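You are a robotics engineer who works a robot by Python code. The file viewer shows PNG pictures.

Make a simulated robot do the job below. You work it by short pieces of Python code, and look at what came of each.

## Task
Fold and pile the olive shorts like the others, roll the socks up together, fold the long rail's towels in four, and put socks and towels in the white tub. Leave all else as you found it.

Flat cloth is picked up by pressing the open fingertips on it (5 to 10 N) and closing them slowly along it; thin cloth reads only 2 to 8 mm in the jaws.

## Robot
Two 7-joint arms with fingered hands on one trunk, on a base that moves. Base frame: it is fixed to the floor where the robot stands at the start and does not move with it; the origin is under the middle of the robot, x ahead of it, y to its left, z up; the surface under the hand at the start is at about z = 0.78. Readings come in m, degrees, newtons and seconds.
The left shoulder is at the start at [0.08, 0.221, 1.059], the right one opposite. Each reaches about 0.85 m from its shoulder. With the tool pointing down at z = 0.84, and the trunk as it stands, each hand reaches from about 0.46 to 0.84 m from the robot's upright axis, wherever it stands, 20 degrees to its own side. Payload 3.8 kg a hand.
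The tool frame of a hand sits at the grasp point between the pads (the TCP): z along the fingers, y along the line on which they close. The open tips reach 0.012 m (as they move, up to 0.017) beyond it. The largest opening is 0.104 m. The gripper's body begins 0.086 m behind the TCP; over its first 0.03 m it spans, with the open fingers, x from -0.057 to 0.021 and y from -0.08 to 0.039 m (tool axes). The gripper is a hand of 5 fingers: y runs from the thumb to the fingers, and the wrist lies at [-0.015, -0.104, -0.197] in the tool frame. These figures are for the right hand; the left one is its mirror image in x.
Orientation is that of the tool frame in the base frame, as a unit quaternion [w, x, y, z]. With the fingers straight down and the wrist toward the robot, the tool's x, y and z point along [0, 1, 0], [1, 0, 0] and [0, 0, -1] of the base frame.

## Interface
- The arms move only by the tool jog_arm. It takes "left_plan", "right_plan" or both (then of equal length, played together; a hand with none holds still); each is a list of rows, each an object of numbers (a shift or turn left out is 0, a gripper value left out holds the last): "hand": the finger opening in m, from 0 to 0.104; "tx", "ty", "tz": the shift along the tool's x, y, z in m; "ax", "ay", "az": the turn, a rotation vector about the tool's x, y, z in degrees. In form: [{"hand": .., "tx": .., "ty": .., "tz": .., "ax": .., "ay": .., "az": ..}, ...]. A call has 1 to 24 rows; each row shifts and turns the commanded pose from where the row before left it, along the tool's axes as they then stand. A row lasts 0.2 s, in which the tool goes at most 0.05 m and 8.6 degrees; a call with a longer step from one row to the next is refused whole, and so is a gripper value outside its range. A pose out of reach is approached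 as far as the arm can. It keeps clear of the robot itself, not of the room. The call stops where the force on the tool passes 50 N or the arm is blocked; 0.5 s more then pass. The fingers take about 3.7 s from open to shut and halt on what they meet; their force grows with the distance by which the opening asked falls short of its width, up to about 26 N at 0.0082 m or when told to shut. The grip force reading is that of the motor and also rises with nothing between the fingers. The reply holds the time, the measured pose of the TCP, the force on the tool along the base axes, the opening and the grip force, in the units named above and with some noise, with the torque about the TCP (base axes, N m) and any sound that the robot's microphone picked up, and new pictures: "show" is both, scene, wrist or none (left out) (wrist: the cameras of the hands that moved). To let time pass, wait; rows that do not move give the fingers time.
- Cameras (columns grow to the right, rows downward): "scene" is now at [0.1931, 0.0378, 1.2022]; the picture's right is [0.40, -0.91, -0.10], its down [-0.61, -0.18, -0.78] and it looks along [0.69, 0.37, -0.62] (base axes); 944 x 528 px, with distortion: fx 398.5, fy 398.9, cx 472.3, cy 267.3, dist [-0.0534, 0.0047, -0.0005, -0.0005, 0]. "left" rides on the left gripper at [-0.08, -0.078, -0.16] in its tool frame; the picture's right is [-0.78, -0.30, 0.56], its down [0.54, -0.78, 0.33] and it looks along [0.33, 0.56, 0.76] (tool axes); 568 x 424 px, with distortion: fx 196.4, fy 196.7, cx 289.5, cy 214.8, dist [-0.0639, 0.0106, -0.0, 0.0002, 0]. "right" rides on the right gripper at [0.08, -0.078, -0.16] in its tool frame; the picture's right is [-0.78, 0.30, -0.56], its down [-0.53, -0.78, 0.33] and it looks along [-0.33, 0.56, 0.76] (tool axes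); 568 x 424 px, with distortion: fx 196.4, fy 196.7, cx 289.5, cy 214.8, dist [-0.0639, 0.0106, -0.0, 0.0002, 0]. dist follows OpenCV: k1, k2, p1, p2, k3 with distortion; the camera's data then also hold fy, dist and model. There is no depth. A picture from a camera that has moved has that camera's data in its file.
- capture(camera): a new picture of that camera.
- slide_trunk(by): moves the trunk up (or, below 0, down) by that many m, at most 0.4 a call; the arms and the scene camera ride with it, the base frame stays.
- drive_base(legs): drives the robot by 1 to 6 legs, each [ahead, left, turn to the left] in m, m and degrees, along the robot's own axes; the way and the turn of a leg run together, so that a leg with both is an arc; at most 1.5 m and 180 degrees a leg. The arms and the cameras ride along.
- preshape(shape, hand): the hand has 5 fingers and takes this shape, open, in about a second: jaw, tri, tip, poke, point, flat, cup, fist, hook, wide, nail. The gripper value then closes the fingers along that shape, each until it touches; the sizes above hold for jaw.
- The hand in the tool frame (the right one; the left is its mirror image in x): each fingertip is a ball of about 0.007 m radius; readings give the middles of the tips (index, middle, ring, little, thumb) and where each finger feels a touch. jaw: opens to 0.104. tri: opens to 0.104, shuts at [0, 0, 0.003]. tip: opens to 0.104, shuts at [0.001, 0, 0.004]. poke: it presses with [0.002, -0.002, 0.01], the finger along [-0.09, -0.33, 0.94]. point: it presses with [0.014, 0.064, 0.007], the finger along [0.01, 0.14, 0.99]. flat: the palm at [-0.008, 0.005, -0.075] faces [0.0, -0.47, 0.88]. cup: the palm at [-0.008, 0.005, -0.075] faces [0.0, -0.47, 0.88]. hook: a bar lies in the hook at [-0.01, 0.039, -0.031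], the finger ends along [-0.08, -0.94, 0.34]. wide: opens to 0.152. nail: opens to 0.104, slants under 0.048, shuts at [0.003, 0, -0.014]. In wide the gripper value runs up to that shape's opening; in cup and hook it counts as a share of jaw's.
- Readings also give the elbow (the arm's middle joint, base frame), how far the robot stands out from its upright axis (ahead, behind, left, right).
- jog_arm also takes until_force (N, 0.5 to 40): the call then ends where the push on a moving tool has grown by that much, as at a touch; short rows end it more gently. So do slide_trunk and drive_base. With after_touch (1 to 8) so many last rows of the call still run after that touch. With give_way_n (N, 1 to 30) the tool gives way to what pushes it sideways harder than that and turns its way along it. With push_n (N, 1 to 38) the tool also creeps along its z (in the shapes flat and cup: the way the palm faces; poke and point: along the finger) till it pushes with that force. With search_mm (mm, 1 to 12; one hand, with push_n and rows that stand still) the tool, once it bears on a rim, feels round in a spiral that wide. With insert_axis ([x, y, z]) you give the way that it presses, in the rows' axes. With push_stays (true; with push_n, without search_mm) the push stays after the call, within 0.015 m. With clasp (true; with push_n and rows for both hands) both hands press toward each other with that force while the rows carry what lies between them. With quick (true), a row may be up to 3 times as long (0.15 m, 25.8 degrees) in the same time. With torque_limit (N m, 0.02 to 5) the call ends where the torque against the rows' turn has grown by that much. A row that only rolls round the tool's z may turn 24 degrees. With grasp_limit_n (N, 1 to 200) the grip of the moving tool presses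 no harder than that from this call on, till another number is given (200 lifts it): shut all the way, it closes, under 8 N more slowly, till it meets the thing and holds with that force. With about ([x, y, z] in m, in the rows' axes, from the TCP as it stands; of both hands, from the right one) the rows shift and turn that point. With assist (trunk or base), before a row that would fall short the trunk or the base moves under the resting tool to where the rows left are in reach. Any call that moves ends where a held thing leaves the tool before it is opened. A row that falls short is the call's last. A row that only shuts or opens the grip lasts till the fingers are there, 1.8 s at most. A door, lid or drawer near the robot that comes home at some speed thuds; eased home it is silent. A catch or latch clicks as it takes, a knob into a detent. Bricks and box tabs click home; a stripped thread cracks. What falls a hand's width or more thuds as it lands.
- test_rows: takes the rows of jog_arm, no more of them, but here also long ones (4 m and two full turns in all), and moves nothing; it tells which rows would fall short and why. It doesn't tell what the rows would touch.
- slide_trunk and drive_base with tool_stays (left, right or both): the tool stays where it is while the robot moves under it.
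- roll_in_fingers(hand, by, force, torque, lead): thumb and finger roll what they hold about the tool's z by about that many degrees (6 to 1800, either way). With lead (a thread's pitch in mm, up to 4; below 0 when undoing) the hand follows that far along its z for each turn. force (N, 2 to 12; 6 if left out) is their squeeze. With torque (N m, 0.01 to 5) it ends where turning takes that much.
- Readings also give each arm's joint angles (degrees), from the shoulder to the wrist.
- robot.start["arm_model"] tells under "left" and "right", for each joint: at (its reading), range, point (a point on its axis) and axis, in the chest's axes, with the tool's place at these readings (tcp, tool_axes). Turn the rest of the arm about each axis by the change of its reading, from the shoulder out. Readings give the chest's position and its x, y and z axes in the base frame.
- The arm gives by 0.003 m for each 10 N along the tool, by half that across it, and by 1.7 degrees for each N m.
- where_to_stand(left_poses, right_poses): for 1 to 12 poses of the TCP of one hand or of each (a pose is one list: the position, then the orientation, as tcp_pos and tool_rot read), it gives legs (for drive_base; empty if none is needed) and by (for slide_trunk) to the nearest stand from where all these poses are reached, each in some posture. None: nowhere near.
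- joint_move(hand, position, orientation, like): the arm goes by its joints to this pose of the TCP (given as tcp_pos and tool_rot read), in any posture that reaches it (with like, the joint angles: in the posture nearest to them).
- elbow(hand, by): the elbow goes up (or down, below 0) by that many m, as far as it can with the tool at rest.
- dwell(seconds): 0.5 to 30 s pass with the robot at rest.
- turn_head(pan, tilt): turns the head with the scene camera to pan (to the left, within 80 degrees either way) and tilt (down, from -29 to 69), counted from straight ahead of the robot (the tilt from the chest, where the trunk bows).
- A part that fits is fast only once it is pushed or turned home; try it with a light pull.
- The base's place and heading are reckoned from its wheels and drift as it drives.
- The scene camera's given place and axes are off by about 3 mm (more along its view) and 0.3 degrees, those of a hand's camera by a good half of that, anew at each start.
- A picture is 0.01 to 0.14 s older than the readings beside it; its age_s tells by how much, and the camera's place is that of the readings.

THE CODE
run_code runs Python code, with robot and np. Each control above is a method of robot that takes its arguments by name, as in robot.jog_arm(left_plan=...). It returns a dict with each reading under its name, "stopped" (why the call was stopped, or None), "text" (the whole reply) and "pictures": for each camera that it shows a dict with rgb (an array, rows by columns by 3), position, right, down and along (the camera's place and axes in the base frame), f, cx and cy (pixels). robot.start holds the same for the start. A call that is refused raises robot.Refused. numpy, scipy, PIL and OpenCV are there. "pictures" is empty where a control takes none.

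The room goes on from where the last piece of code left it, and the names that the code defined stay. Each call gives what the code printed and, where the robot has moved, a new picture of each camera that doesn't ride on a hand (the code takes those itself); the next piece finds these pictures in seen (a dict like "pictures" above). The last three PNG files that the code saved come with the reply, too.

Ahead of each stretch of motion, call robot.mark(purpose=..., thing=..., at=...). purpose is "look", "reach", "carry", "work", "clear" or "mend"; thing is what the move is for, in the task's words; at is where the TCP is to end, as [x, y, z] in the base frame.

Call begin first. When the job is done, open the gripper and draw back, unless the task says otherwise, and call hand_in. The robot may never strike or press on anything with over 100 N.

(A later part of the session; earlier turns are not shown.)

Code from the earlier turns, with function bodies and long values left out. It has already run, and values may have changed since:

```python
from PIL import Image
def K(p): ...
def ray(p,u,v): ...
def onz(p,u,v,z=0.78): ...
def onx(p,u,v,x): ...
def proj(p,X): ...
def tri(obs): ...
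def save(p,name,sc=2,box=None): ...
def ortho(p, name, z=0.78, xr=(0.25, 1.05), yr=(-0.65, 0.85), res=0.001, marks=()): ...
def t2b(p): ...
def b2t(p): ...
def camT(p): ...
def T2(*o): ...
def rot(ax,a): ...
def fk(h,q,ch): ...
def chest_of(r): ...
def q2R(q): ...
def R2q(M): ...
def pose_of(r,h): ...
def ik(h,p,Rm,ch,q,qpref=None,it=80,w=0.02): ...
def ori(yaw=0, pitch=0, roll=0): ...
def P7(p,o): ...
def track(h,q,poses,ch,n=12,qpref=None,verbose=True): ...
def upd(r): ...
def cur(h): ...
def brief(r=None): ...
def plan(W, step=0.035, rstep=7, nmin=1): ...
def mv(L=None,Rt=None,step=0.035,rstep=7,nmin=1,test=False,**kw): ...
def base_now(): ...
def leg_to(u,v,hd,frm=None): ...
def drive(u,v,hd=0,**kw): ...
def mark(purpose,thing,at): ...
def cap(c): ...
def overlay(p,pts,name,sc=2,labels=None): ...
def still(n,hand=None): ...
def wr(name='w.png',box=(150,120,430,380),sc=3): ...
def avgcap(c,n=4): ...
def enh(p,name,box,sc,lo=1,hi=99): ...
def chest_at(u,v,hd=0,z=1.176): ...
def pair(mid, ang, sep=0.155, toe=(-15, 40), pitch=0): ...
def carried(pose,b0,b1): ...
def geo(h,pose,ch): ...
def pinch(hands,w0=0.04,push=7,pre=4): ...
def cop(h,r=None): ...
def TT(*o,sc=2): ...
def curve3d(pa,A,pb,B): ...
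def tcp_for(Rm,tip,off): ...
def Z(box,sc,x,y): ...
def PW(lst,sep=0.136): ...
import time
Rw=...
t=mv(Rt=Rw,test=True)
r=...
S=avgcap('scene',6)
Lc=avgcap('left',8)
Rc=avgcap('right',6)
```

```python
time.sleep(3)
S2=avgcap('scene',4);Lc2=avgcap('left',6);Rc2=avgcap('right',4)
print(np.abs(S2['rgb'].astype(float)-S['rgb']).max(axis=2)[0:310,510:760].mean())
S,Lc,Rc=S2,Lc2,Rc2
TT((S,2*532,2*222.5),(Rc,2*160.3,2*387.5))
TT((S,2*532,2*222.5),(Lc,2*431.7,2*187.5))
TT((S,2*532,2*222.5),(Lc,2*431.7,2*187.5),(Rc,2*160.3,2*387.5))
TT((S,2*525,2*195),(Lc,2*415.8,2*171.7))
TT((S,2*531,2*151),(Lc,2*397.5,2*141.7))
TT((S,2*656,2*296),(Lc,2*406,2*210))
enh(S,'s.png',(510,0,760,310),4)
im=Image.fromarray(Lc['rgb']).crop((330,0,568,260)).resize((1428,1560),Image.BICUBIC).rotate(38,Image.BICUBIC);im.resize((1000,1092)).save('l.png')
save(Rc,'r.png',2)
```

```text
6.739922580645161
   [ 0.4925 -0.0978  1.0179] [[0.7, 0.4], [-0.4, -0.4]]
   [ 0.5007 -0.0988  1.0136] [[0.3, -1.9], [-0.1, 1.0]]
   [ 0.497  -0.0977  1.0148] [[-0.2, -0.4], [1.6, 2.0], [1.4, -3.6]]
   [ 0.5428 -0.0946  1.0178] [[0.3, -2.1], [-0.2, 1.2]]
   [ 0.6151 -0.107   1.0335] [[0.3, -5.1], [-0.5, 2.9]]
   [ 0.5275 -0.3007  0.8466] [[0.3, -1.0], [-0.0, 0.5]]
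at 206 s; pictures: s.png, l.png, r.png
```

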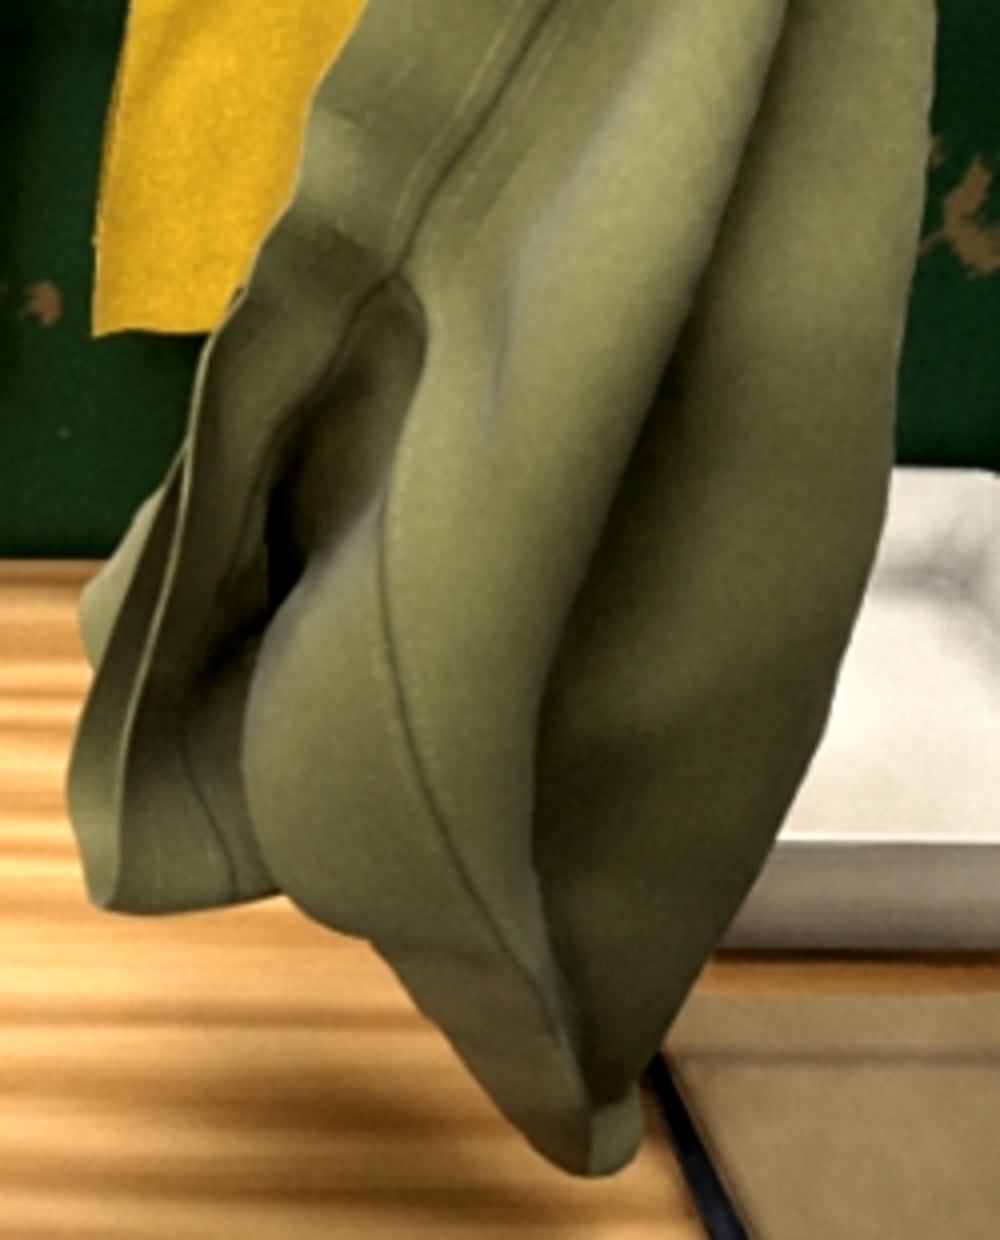

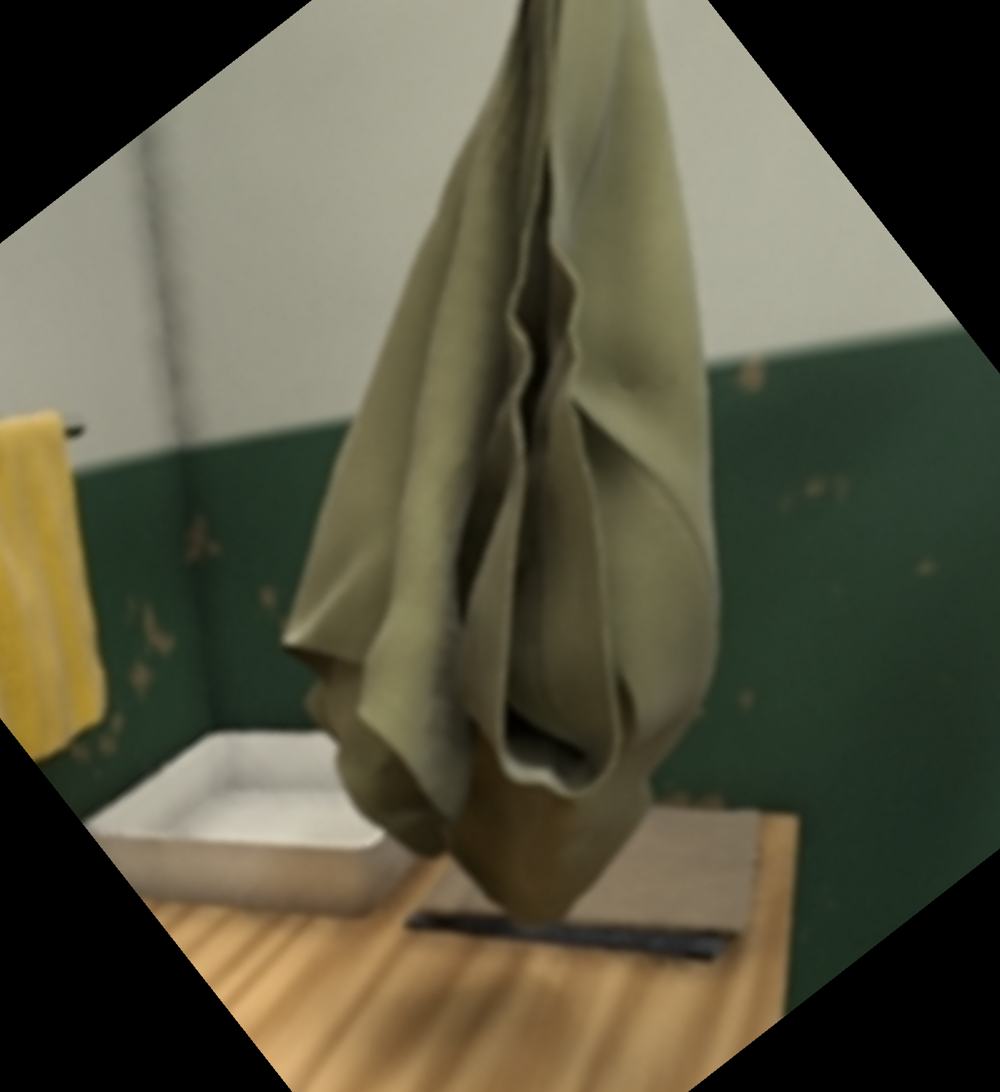

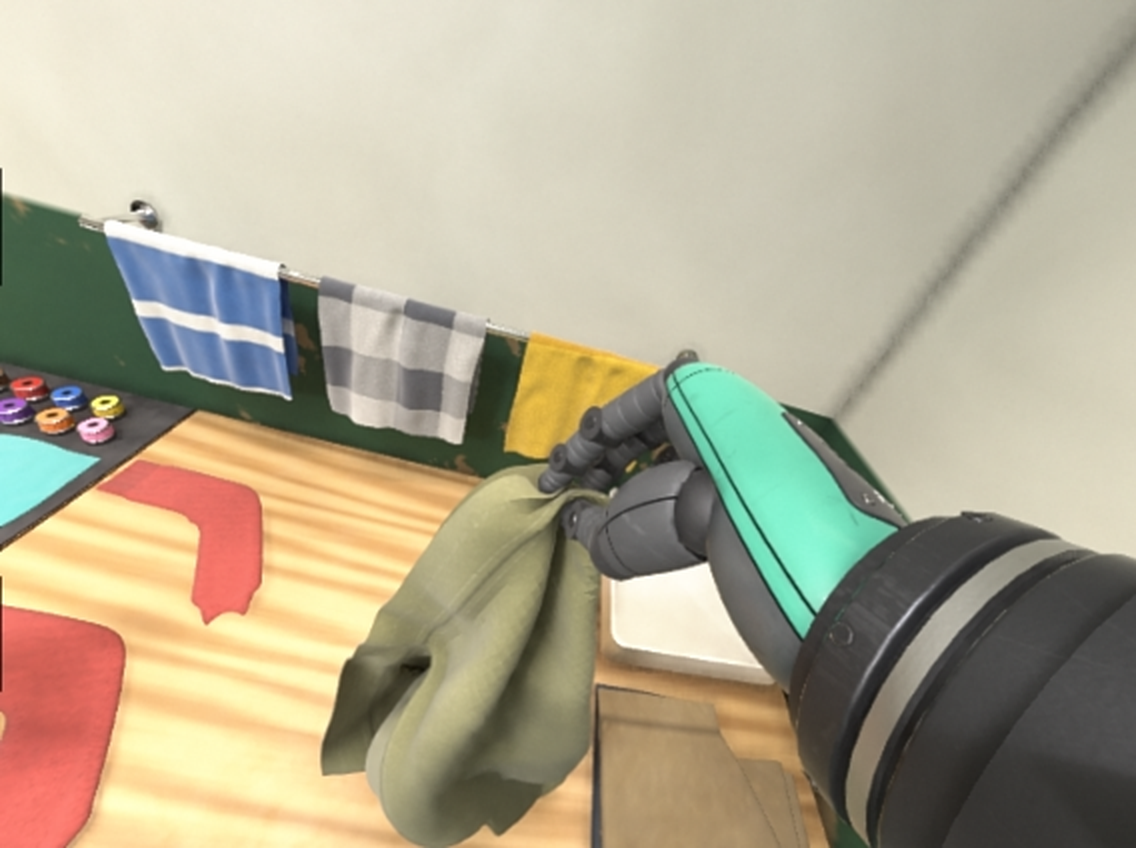

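```python
TT((S,2*657,2*293),(Rc,500,835))
TT((S,2*657,2*293),(Rc,500,835),(Lc,2*406,2*210))
TT((S,2*536,2*227),(Rc,323,775))
TT((S,2*610,2*69),(Rc,408,652))
print(onz(S,657,293,0.78),onz(Lc,406,210,0.78))
enh(Lc,'l.png',(370,0,568,220),6)
enh(Rc,'r.png',(240,215,340,300),12)
enh(S,'s.png',(520,200,720,380),6)
```

```text
[ 0.4791 -0.258   0.9168] [[-3.2, -1.3], [1.5, 1.8]]
   [ 0.5048 -0.2692  0.8716] [[-12.1, 4.2], [5.9, -11.8], [7.0, 3.0]]
   [ 0.4924 -0.1006  1.013 ] [[-1.2, -0.6], [0.6, 0.7]]
   [ 0.5386 -0.1524  1.1594] [[-2.9, -1.5], [1.6, 1.6]]
[ 0.5822 -0.3423  0.78  ] [ 0.5459 -0.4409  0.78  ]
at 206 s; pictures: l.png, r.png, s.png
```

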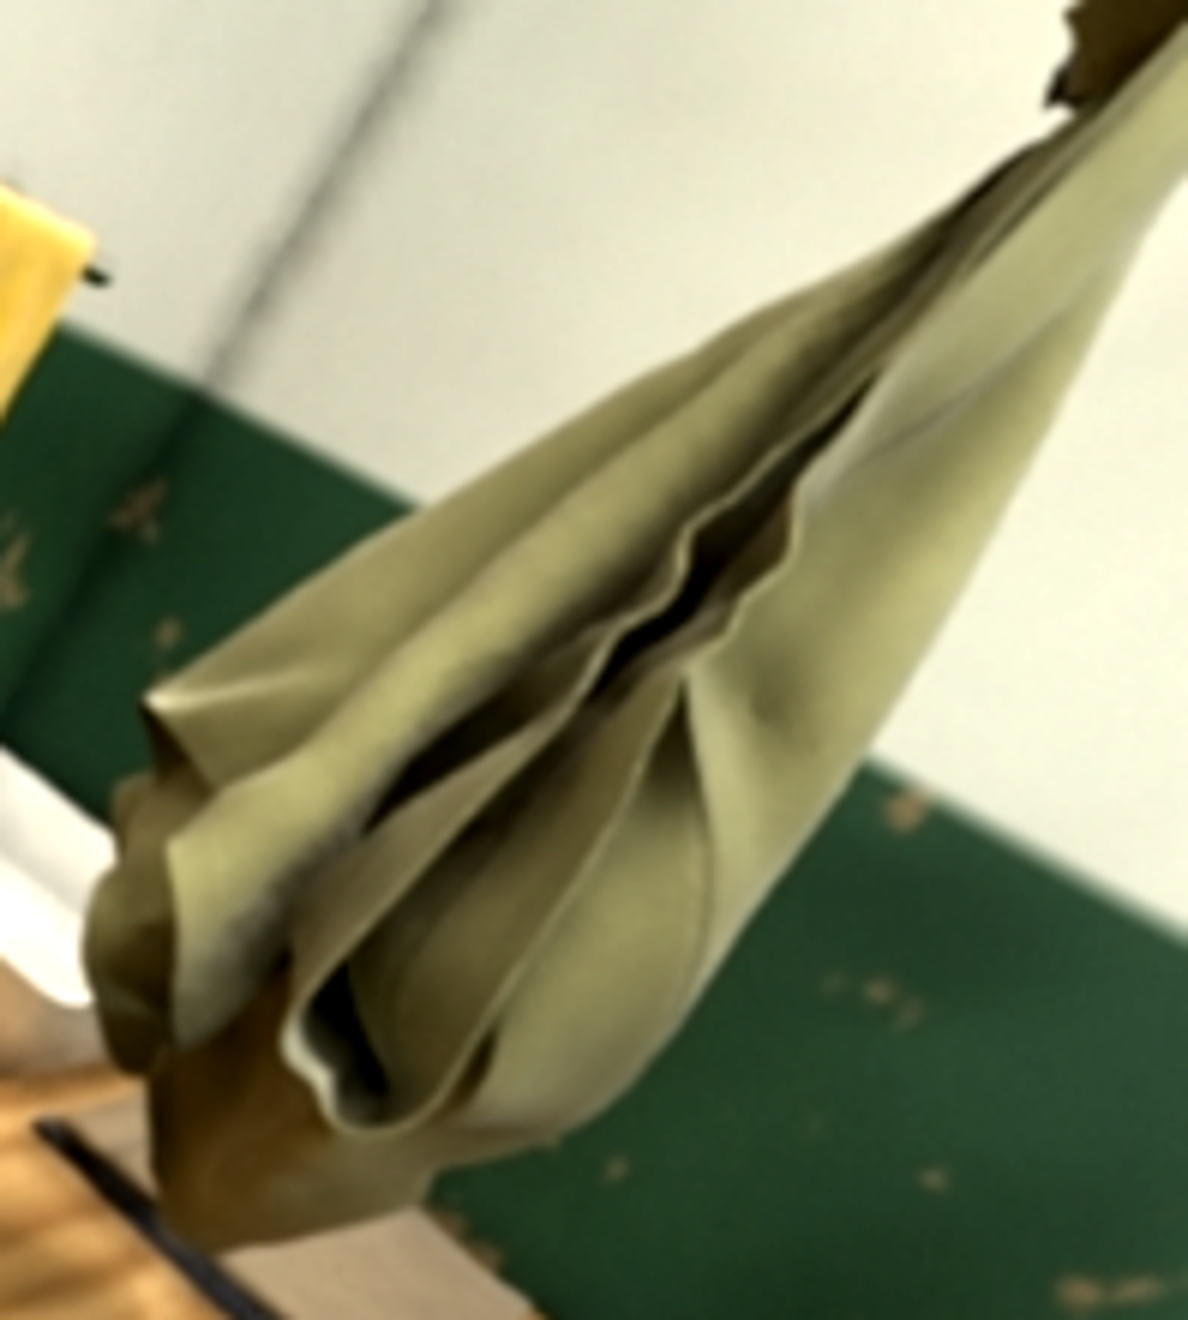

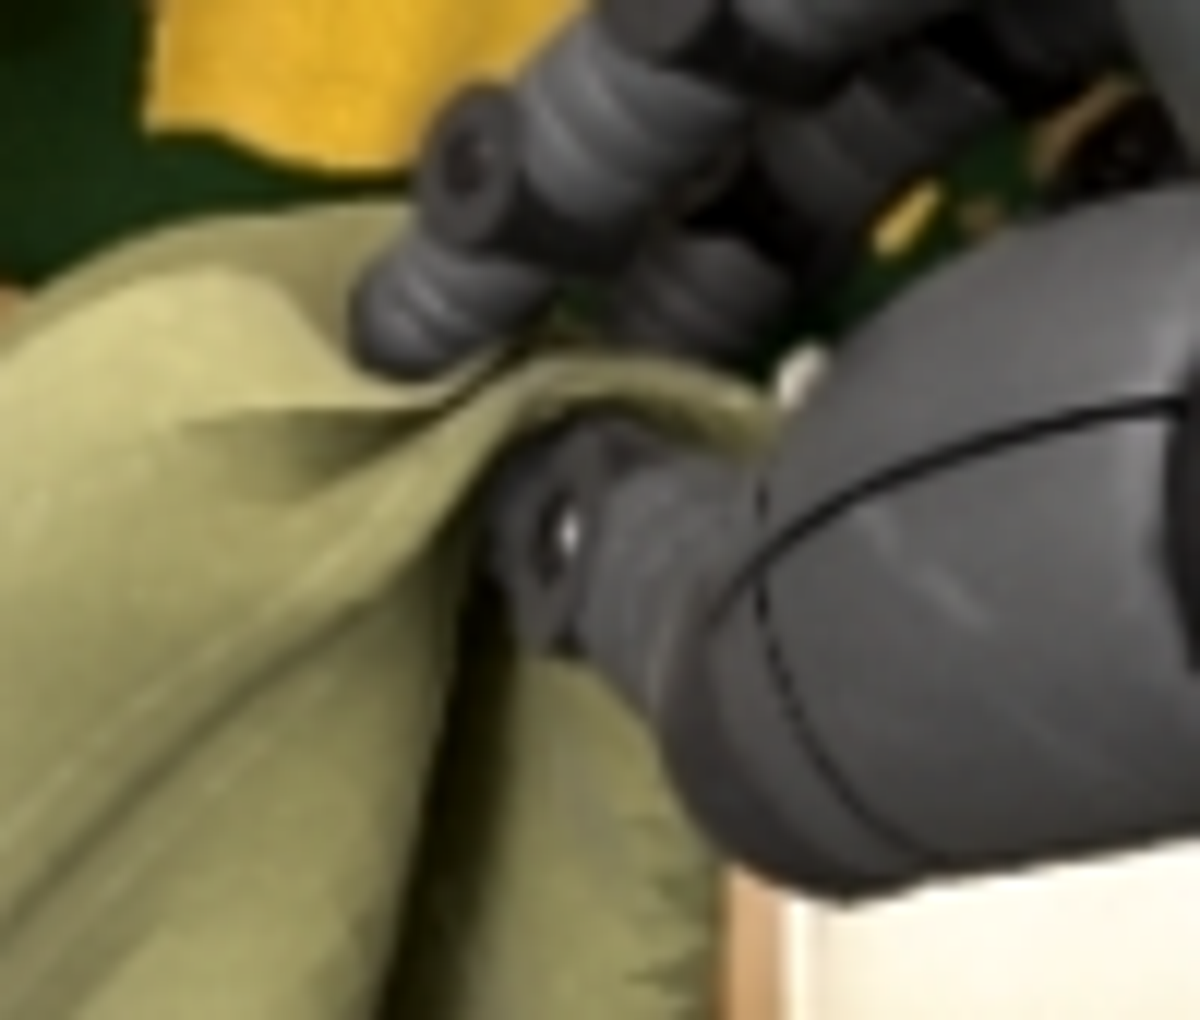

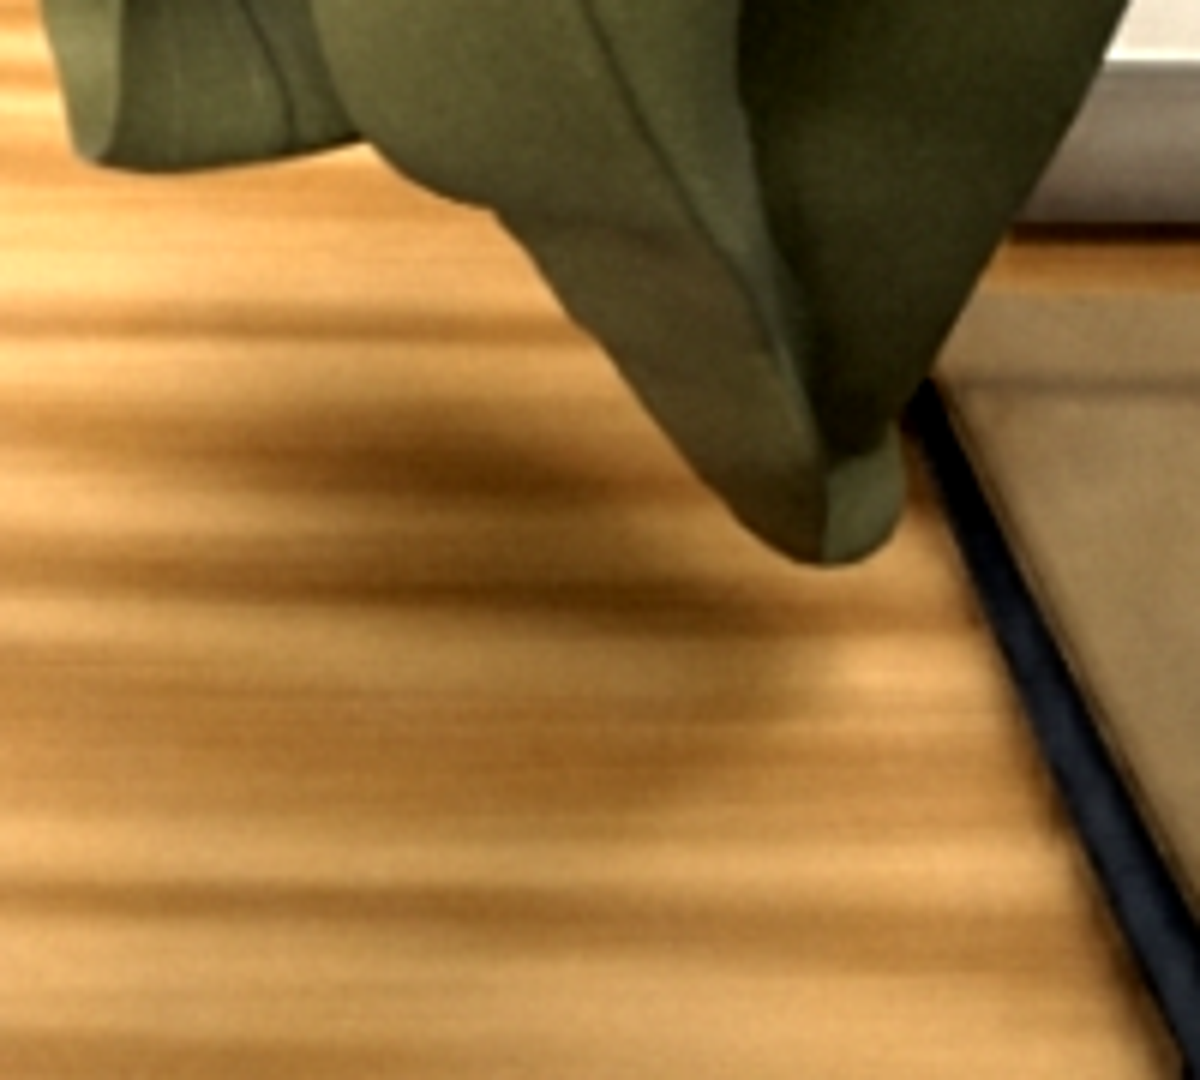

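```python
Lw=[((0.52,0.05,1.05),ori(0,0,-78),0.08),((0.52,-0.04,1.05),ori(0,0,-78),0.08)]
t=mv(Lw+[((0.52,-0.125,1.035),ori(0,0,-78),0.08)],test=True)
mark('mend','olive shorts',(0.52,-0.125,1.035));r=mv(Lw);brief()
S=avgcap('scene',2);Lc=avgcap('left',2);save(Lc,'l.png',2);save(S,'s.png',3,(350,0,780,330))
```

```text
12 rows; every row is in reach
left fingertips at the last pose, as now bent (base frame): [[0.572, 0.072, 1.039], [0.571, 0.076, 1.023], [0.568, 0.083, 1.007], [0.564, 0.098, 0.995], [0.492, 0.045, 1.034]]
left [ 0.5196 -0.04    1.0494] z [-0.   -0.98 -0.22] y [ 1. -0. -0.] F [ 1.9799 -0.4125  0.2   ] w 0.0818 g 0.0 q [99, 61, -110, 126, 150, 13, 16] elb [0.26 0.43 1.17]
right [ 0.571  -0.2183  1.2967] z [ 0.38  0.36 -0.85] y [ 0.93 -0.16  0.34] F [-0.0591  0.1285 -3.5   ] w 0.0017 g 25.9 q [117, 62, -67, 111, 76, -75, 65] elb [ 0.24 -0.5   1.23]
t 208.9 base [ 0.0487 -0.0367] -0.3 chest z 1.1733
at 209 s; pictures: scene, l.png, s.png
```

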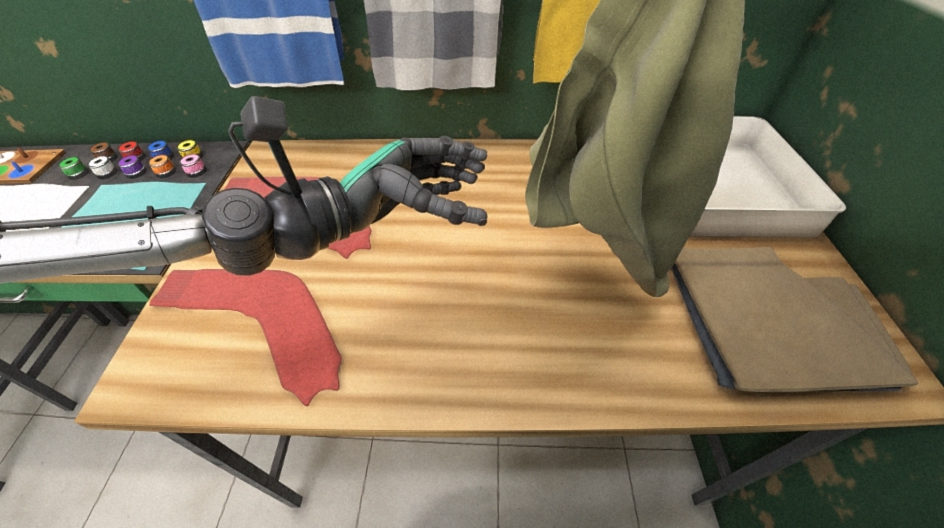

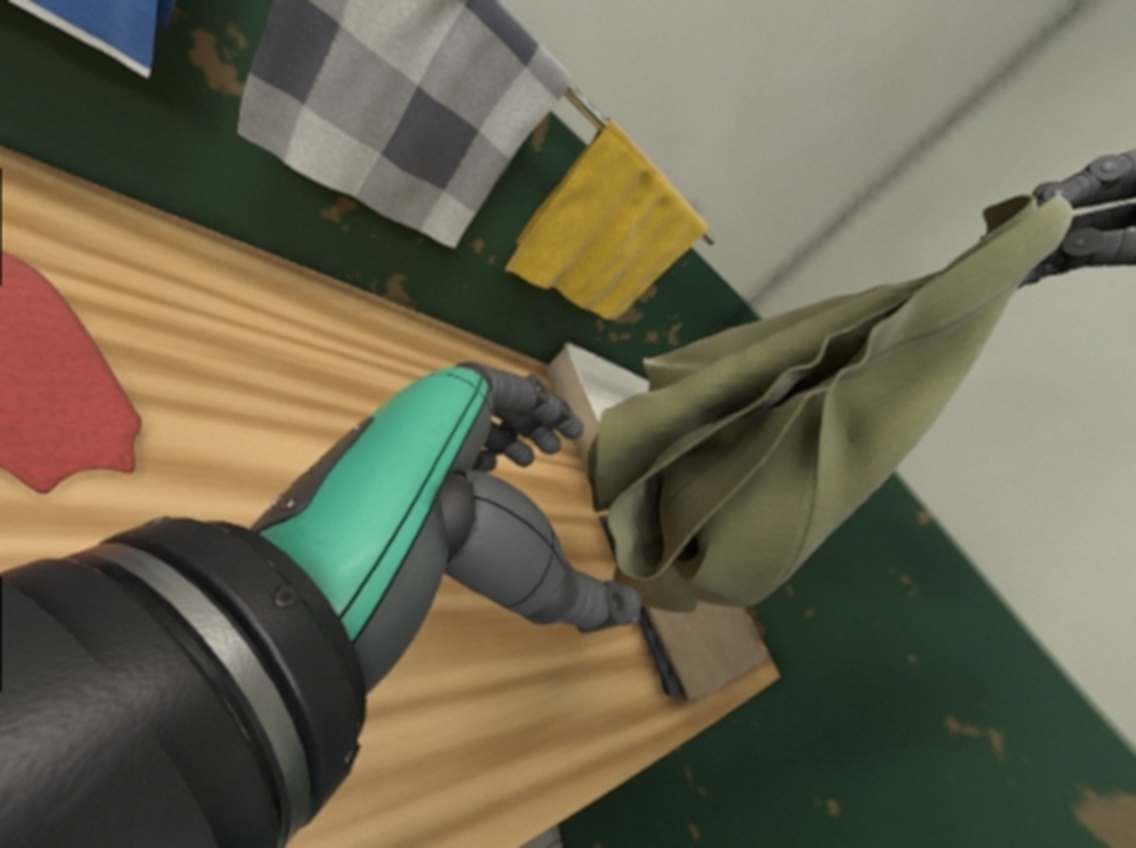

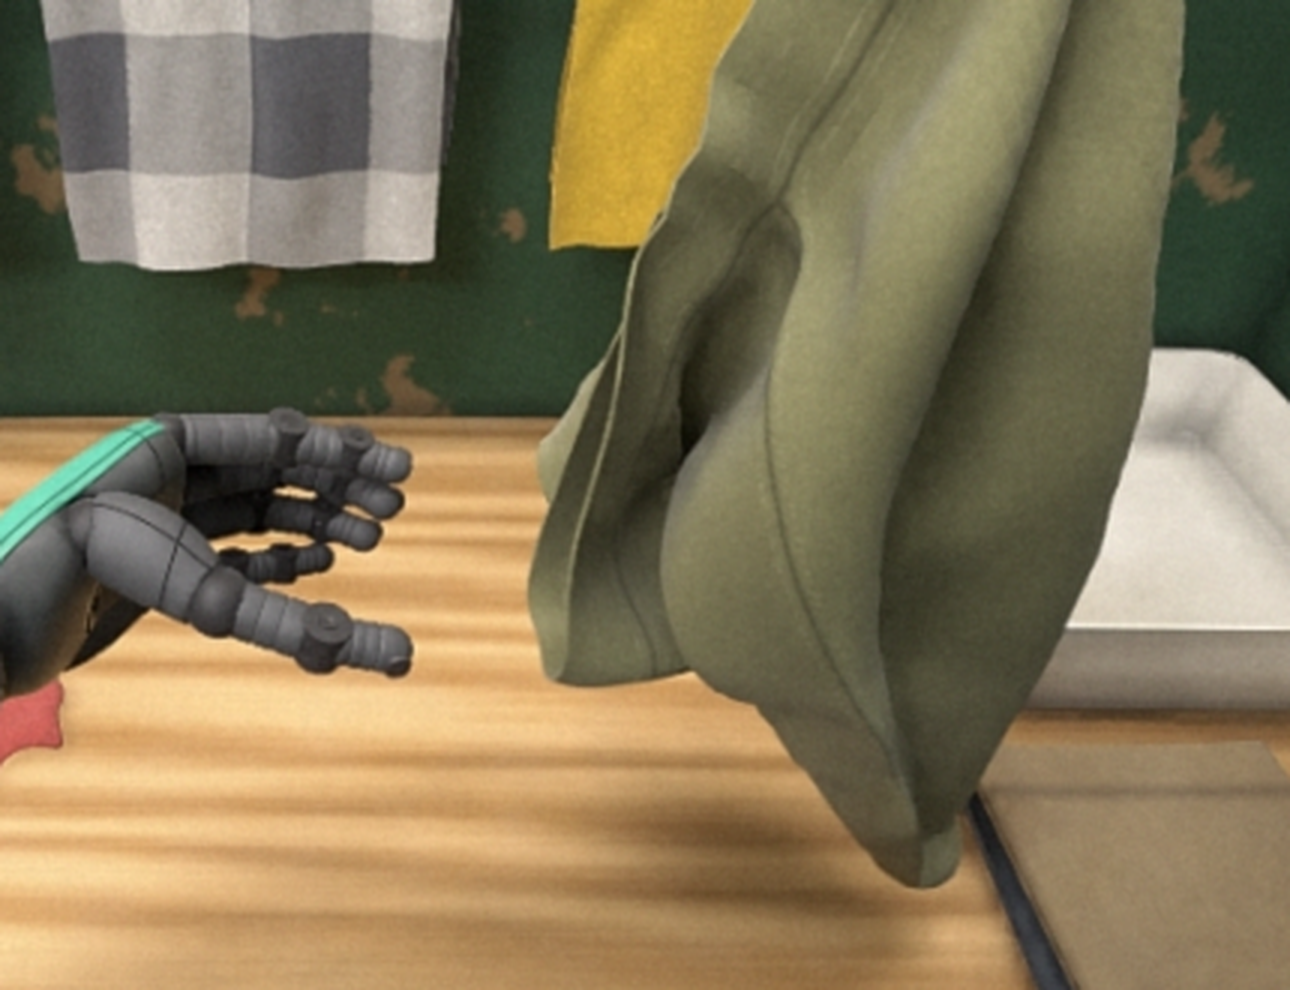

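```python
a=TT((S,2*536.7,2*227.3),(Lc,645,580));b=TT((S,2*527,2*200),(Lc,610,520))
c=(a+b)/2;print(c)
tg=np.array([np.clip(c[0],0.51,0.53),c[1]-0.030,c[2]+0.016])
r=mv([(tg,ori(0,0,-78),0.08)],step=0.025)
r=upd(robot.jog_arm(left_plan=still(2,0.0)+still(1)));brief()
S=avgcap('scene',2);Lc=avgcap('left',2);save(Lc,'l.png',2);save(S,'s.png',3,(350,0,780,330))
```

```text
[ 0.489  -0.103   1.0177] [[1.1, -2.8], [-1.4, 2.3]]
   [ 0.5313 -0.0959  1.0167] [[0.2, -0.6], [-0.3, 0.5]]
[ 0.5101 -0.0995  1.0172]
left [ 0.5106 -0.1301  1.0342] z [-0.   -0.98 -0.21] y [ 1. -0. -0.] F [ 2.0492 -0.2249  0.    ] w 0.0 g 25.7 q [101, 43, -114, 122, 155, 28, 16] elb [0.32 0.36 1.18]
right [ 0.5713 -0.2188  1.2965] z [ 0.37  0.36 -0.85] y [ 0.93 -0.16  0.34] F [ 0.   0.  -3.6] w 0.0017 g 26.3 q [117, 62, -67, 111, 76, -75, 65] elb [ 0.24 -0.5   1.23]
t 217.0 base [ 0.0488 -0.0367] -0.3 chest z 1.1732
at 217 s; pictures: scene, l.png, s.png
```

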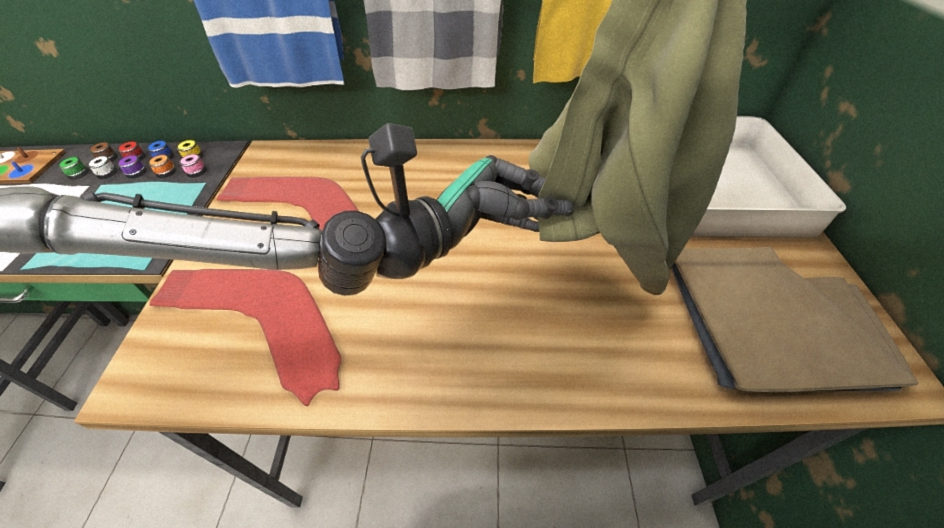

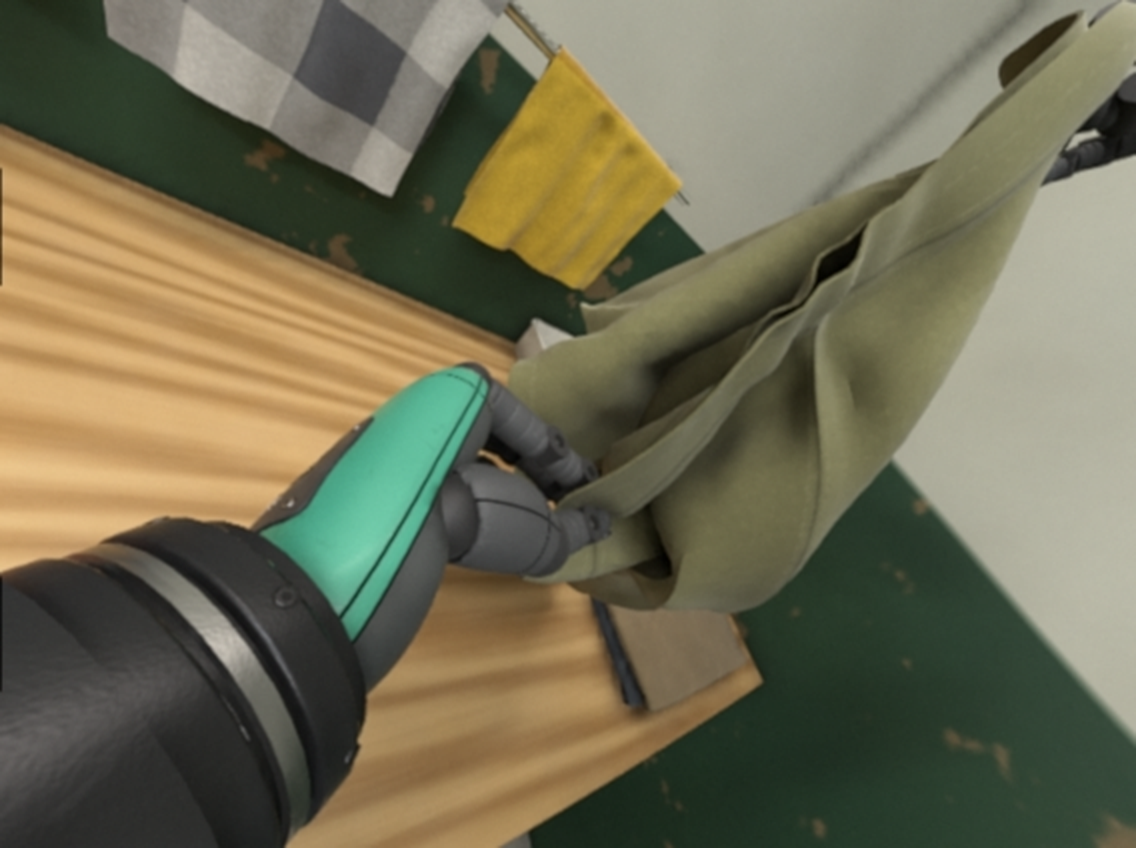

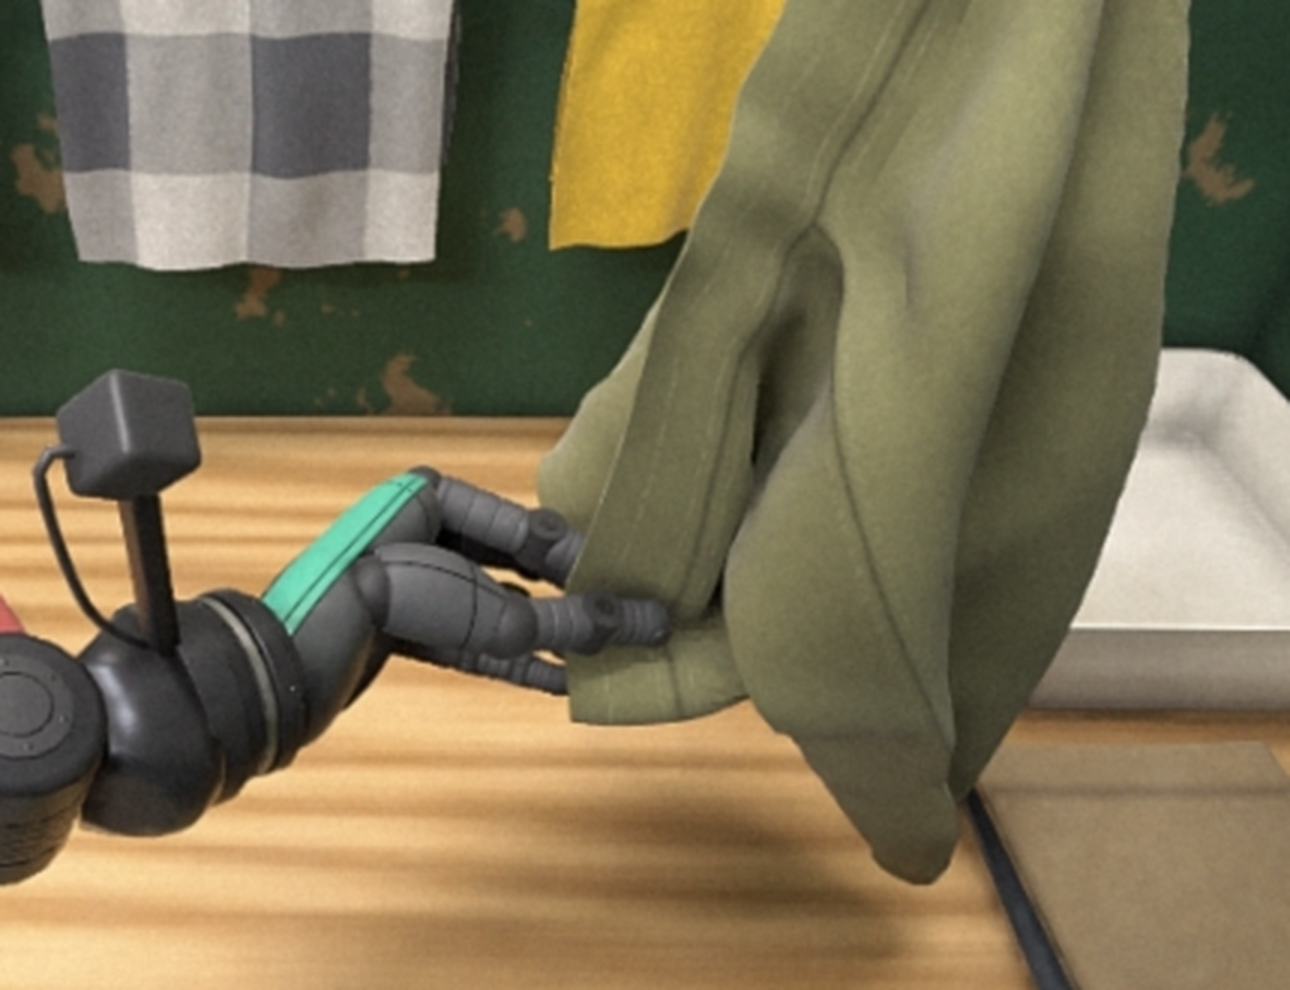

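```python
Lw=[((0.53,-0.02,1.10),ori(0,0,-55)),((0.56,0.06,1.22),ori(0,10,-25))]
Rw=[((0.57,-0.23,1.27),ori(-8,15,30)),((0.56,-0.24,1.22),ori(0,10,35))]
t=mv(Lw,Rw,test=True)
mark('mend','olive shorts',Lw[-1][0]);r=mv(Lw,Rw,step=0.03);brief()
S=avgcap('scene',2);Lc=avgcap('left',2);Rc=avgcap('right',2);save(S,'s.png',2);save(Lc,'l.png',2);save(Rc,'r.png',2)
```

```text
9 rows; left hand would fall short: row 4, 5, 6, 7, 8, 9 (row 4: joint 3, 5 at its end (1 is at the shoulder); short by 0.021 m and 4.0 degrees; another posture of the arm reaches the last pose; with assist the robot looks for a place from which the rows are in reach)
left fingertips at the last pose, as now bent (base frame): [[0.509, 0.246, 1.219], [0.505, 0.259, 1.211], [0.496, 0.276, 1.207], [0.49, 0.293, 1.212], [0.495, 0.247, 1.214]]
right fingertips at the last pose, as now bent (base frame): [[0.609, -0.02, 1.225], [0.627, -0.031, 1.211], [0.623, -0.049, 1.205], [0.629, -0.068, 1.207], [0.608, -0.037, 1.216]]
left [ 0.5293 -0.0352  1.09  ] z [-0.01 -0.86 -0.51] y [ 1.   -0.01  0.  ] F [ 1.57   -0.3675 -0.1   ] w 0.0 g 25.4 q [150, 42, -147, 126, 163, 10, 26] elb [0.25 0.37 1.34]
right [ 0.5705 -0.2299  1.27  ] z [ 0.29  0.46 -0.84] y [ 0.96 -0.13  0.26] F [ 0.3957  0.4933 -3.2   ] w 0.0017 g 26.2 q [113, 68, -68, 111, 83, -70, 62] elb [ 0.22 -0.52  1.22]
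t 219.3 base [ 0.0488 -0.0367] -0.3 chest z 1.1732
  | left hand out of reach, approached as far as the arm can: row 5 (row 5: joint 3, 5 at its end (1 is at the shoulder); short by 0.019 m and 4.0 degrees)
at 220 s; pictures: scene, s.png, l.png, r.png
```

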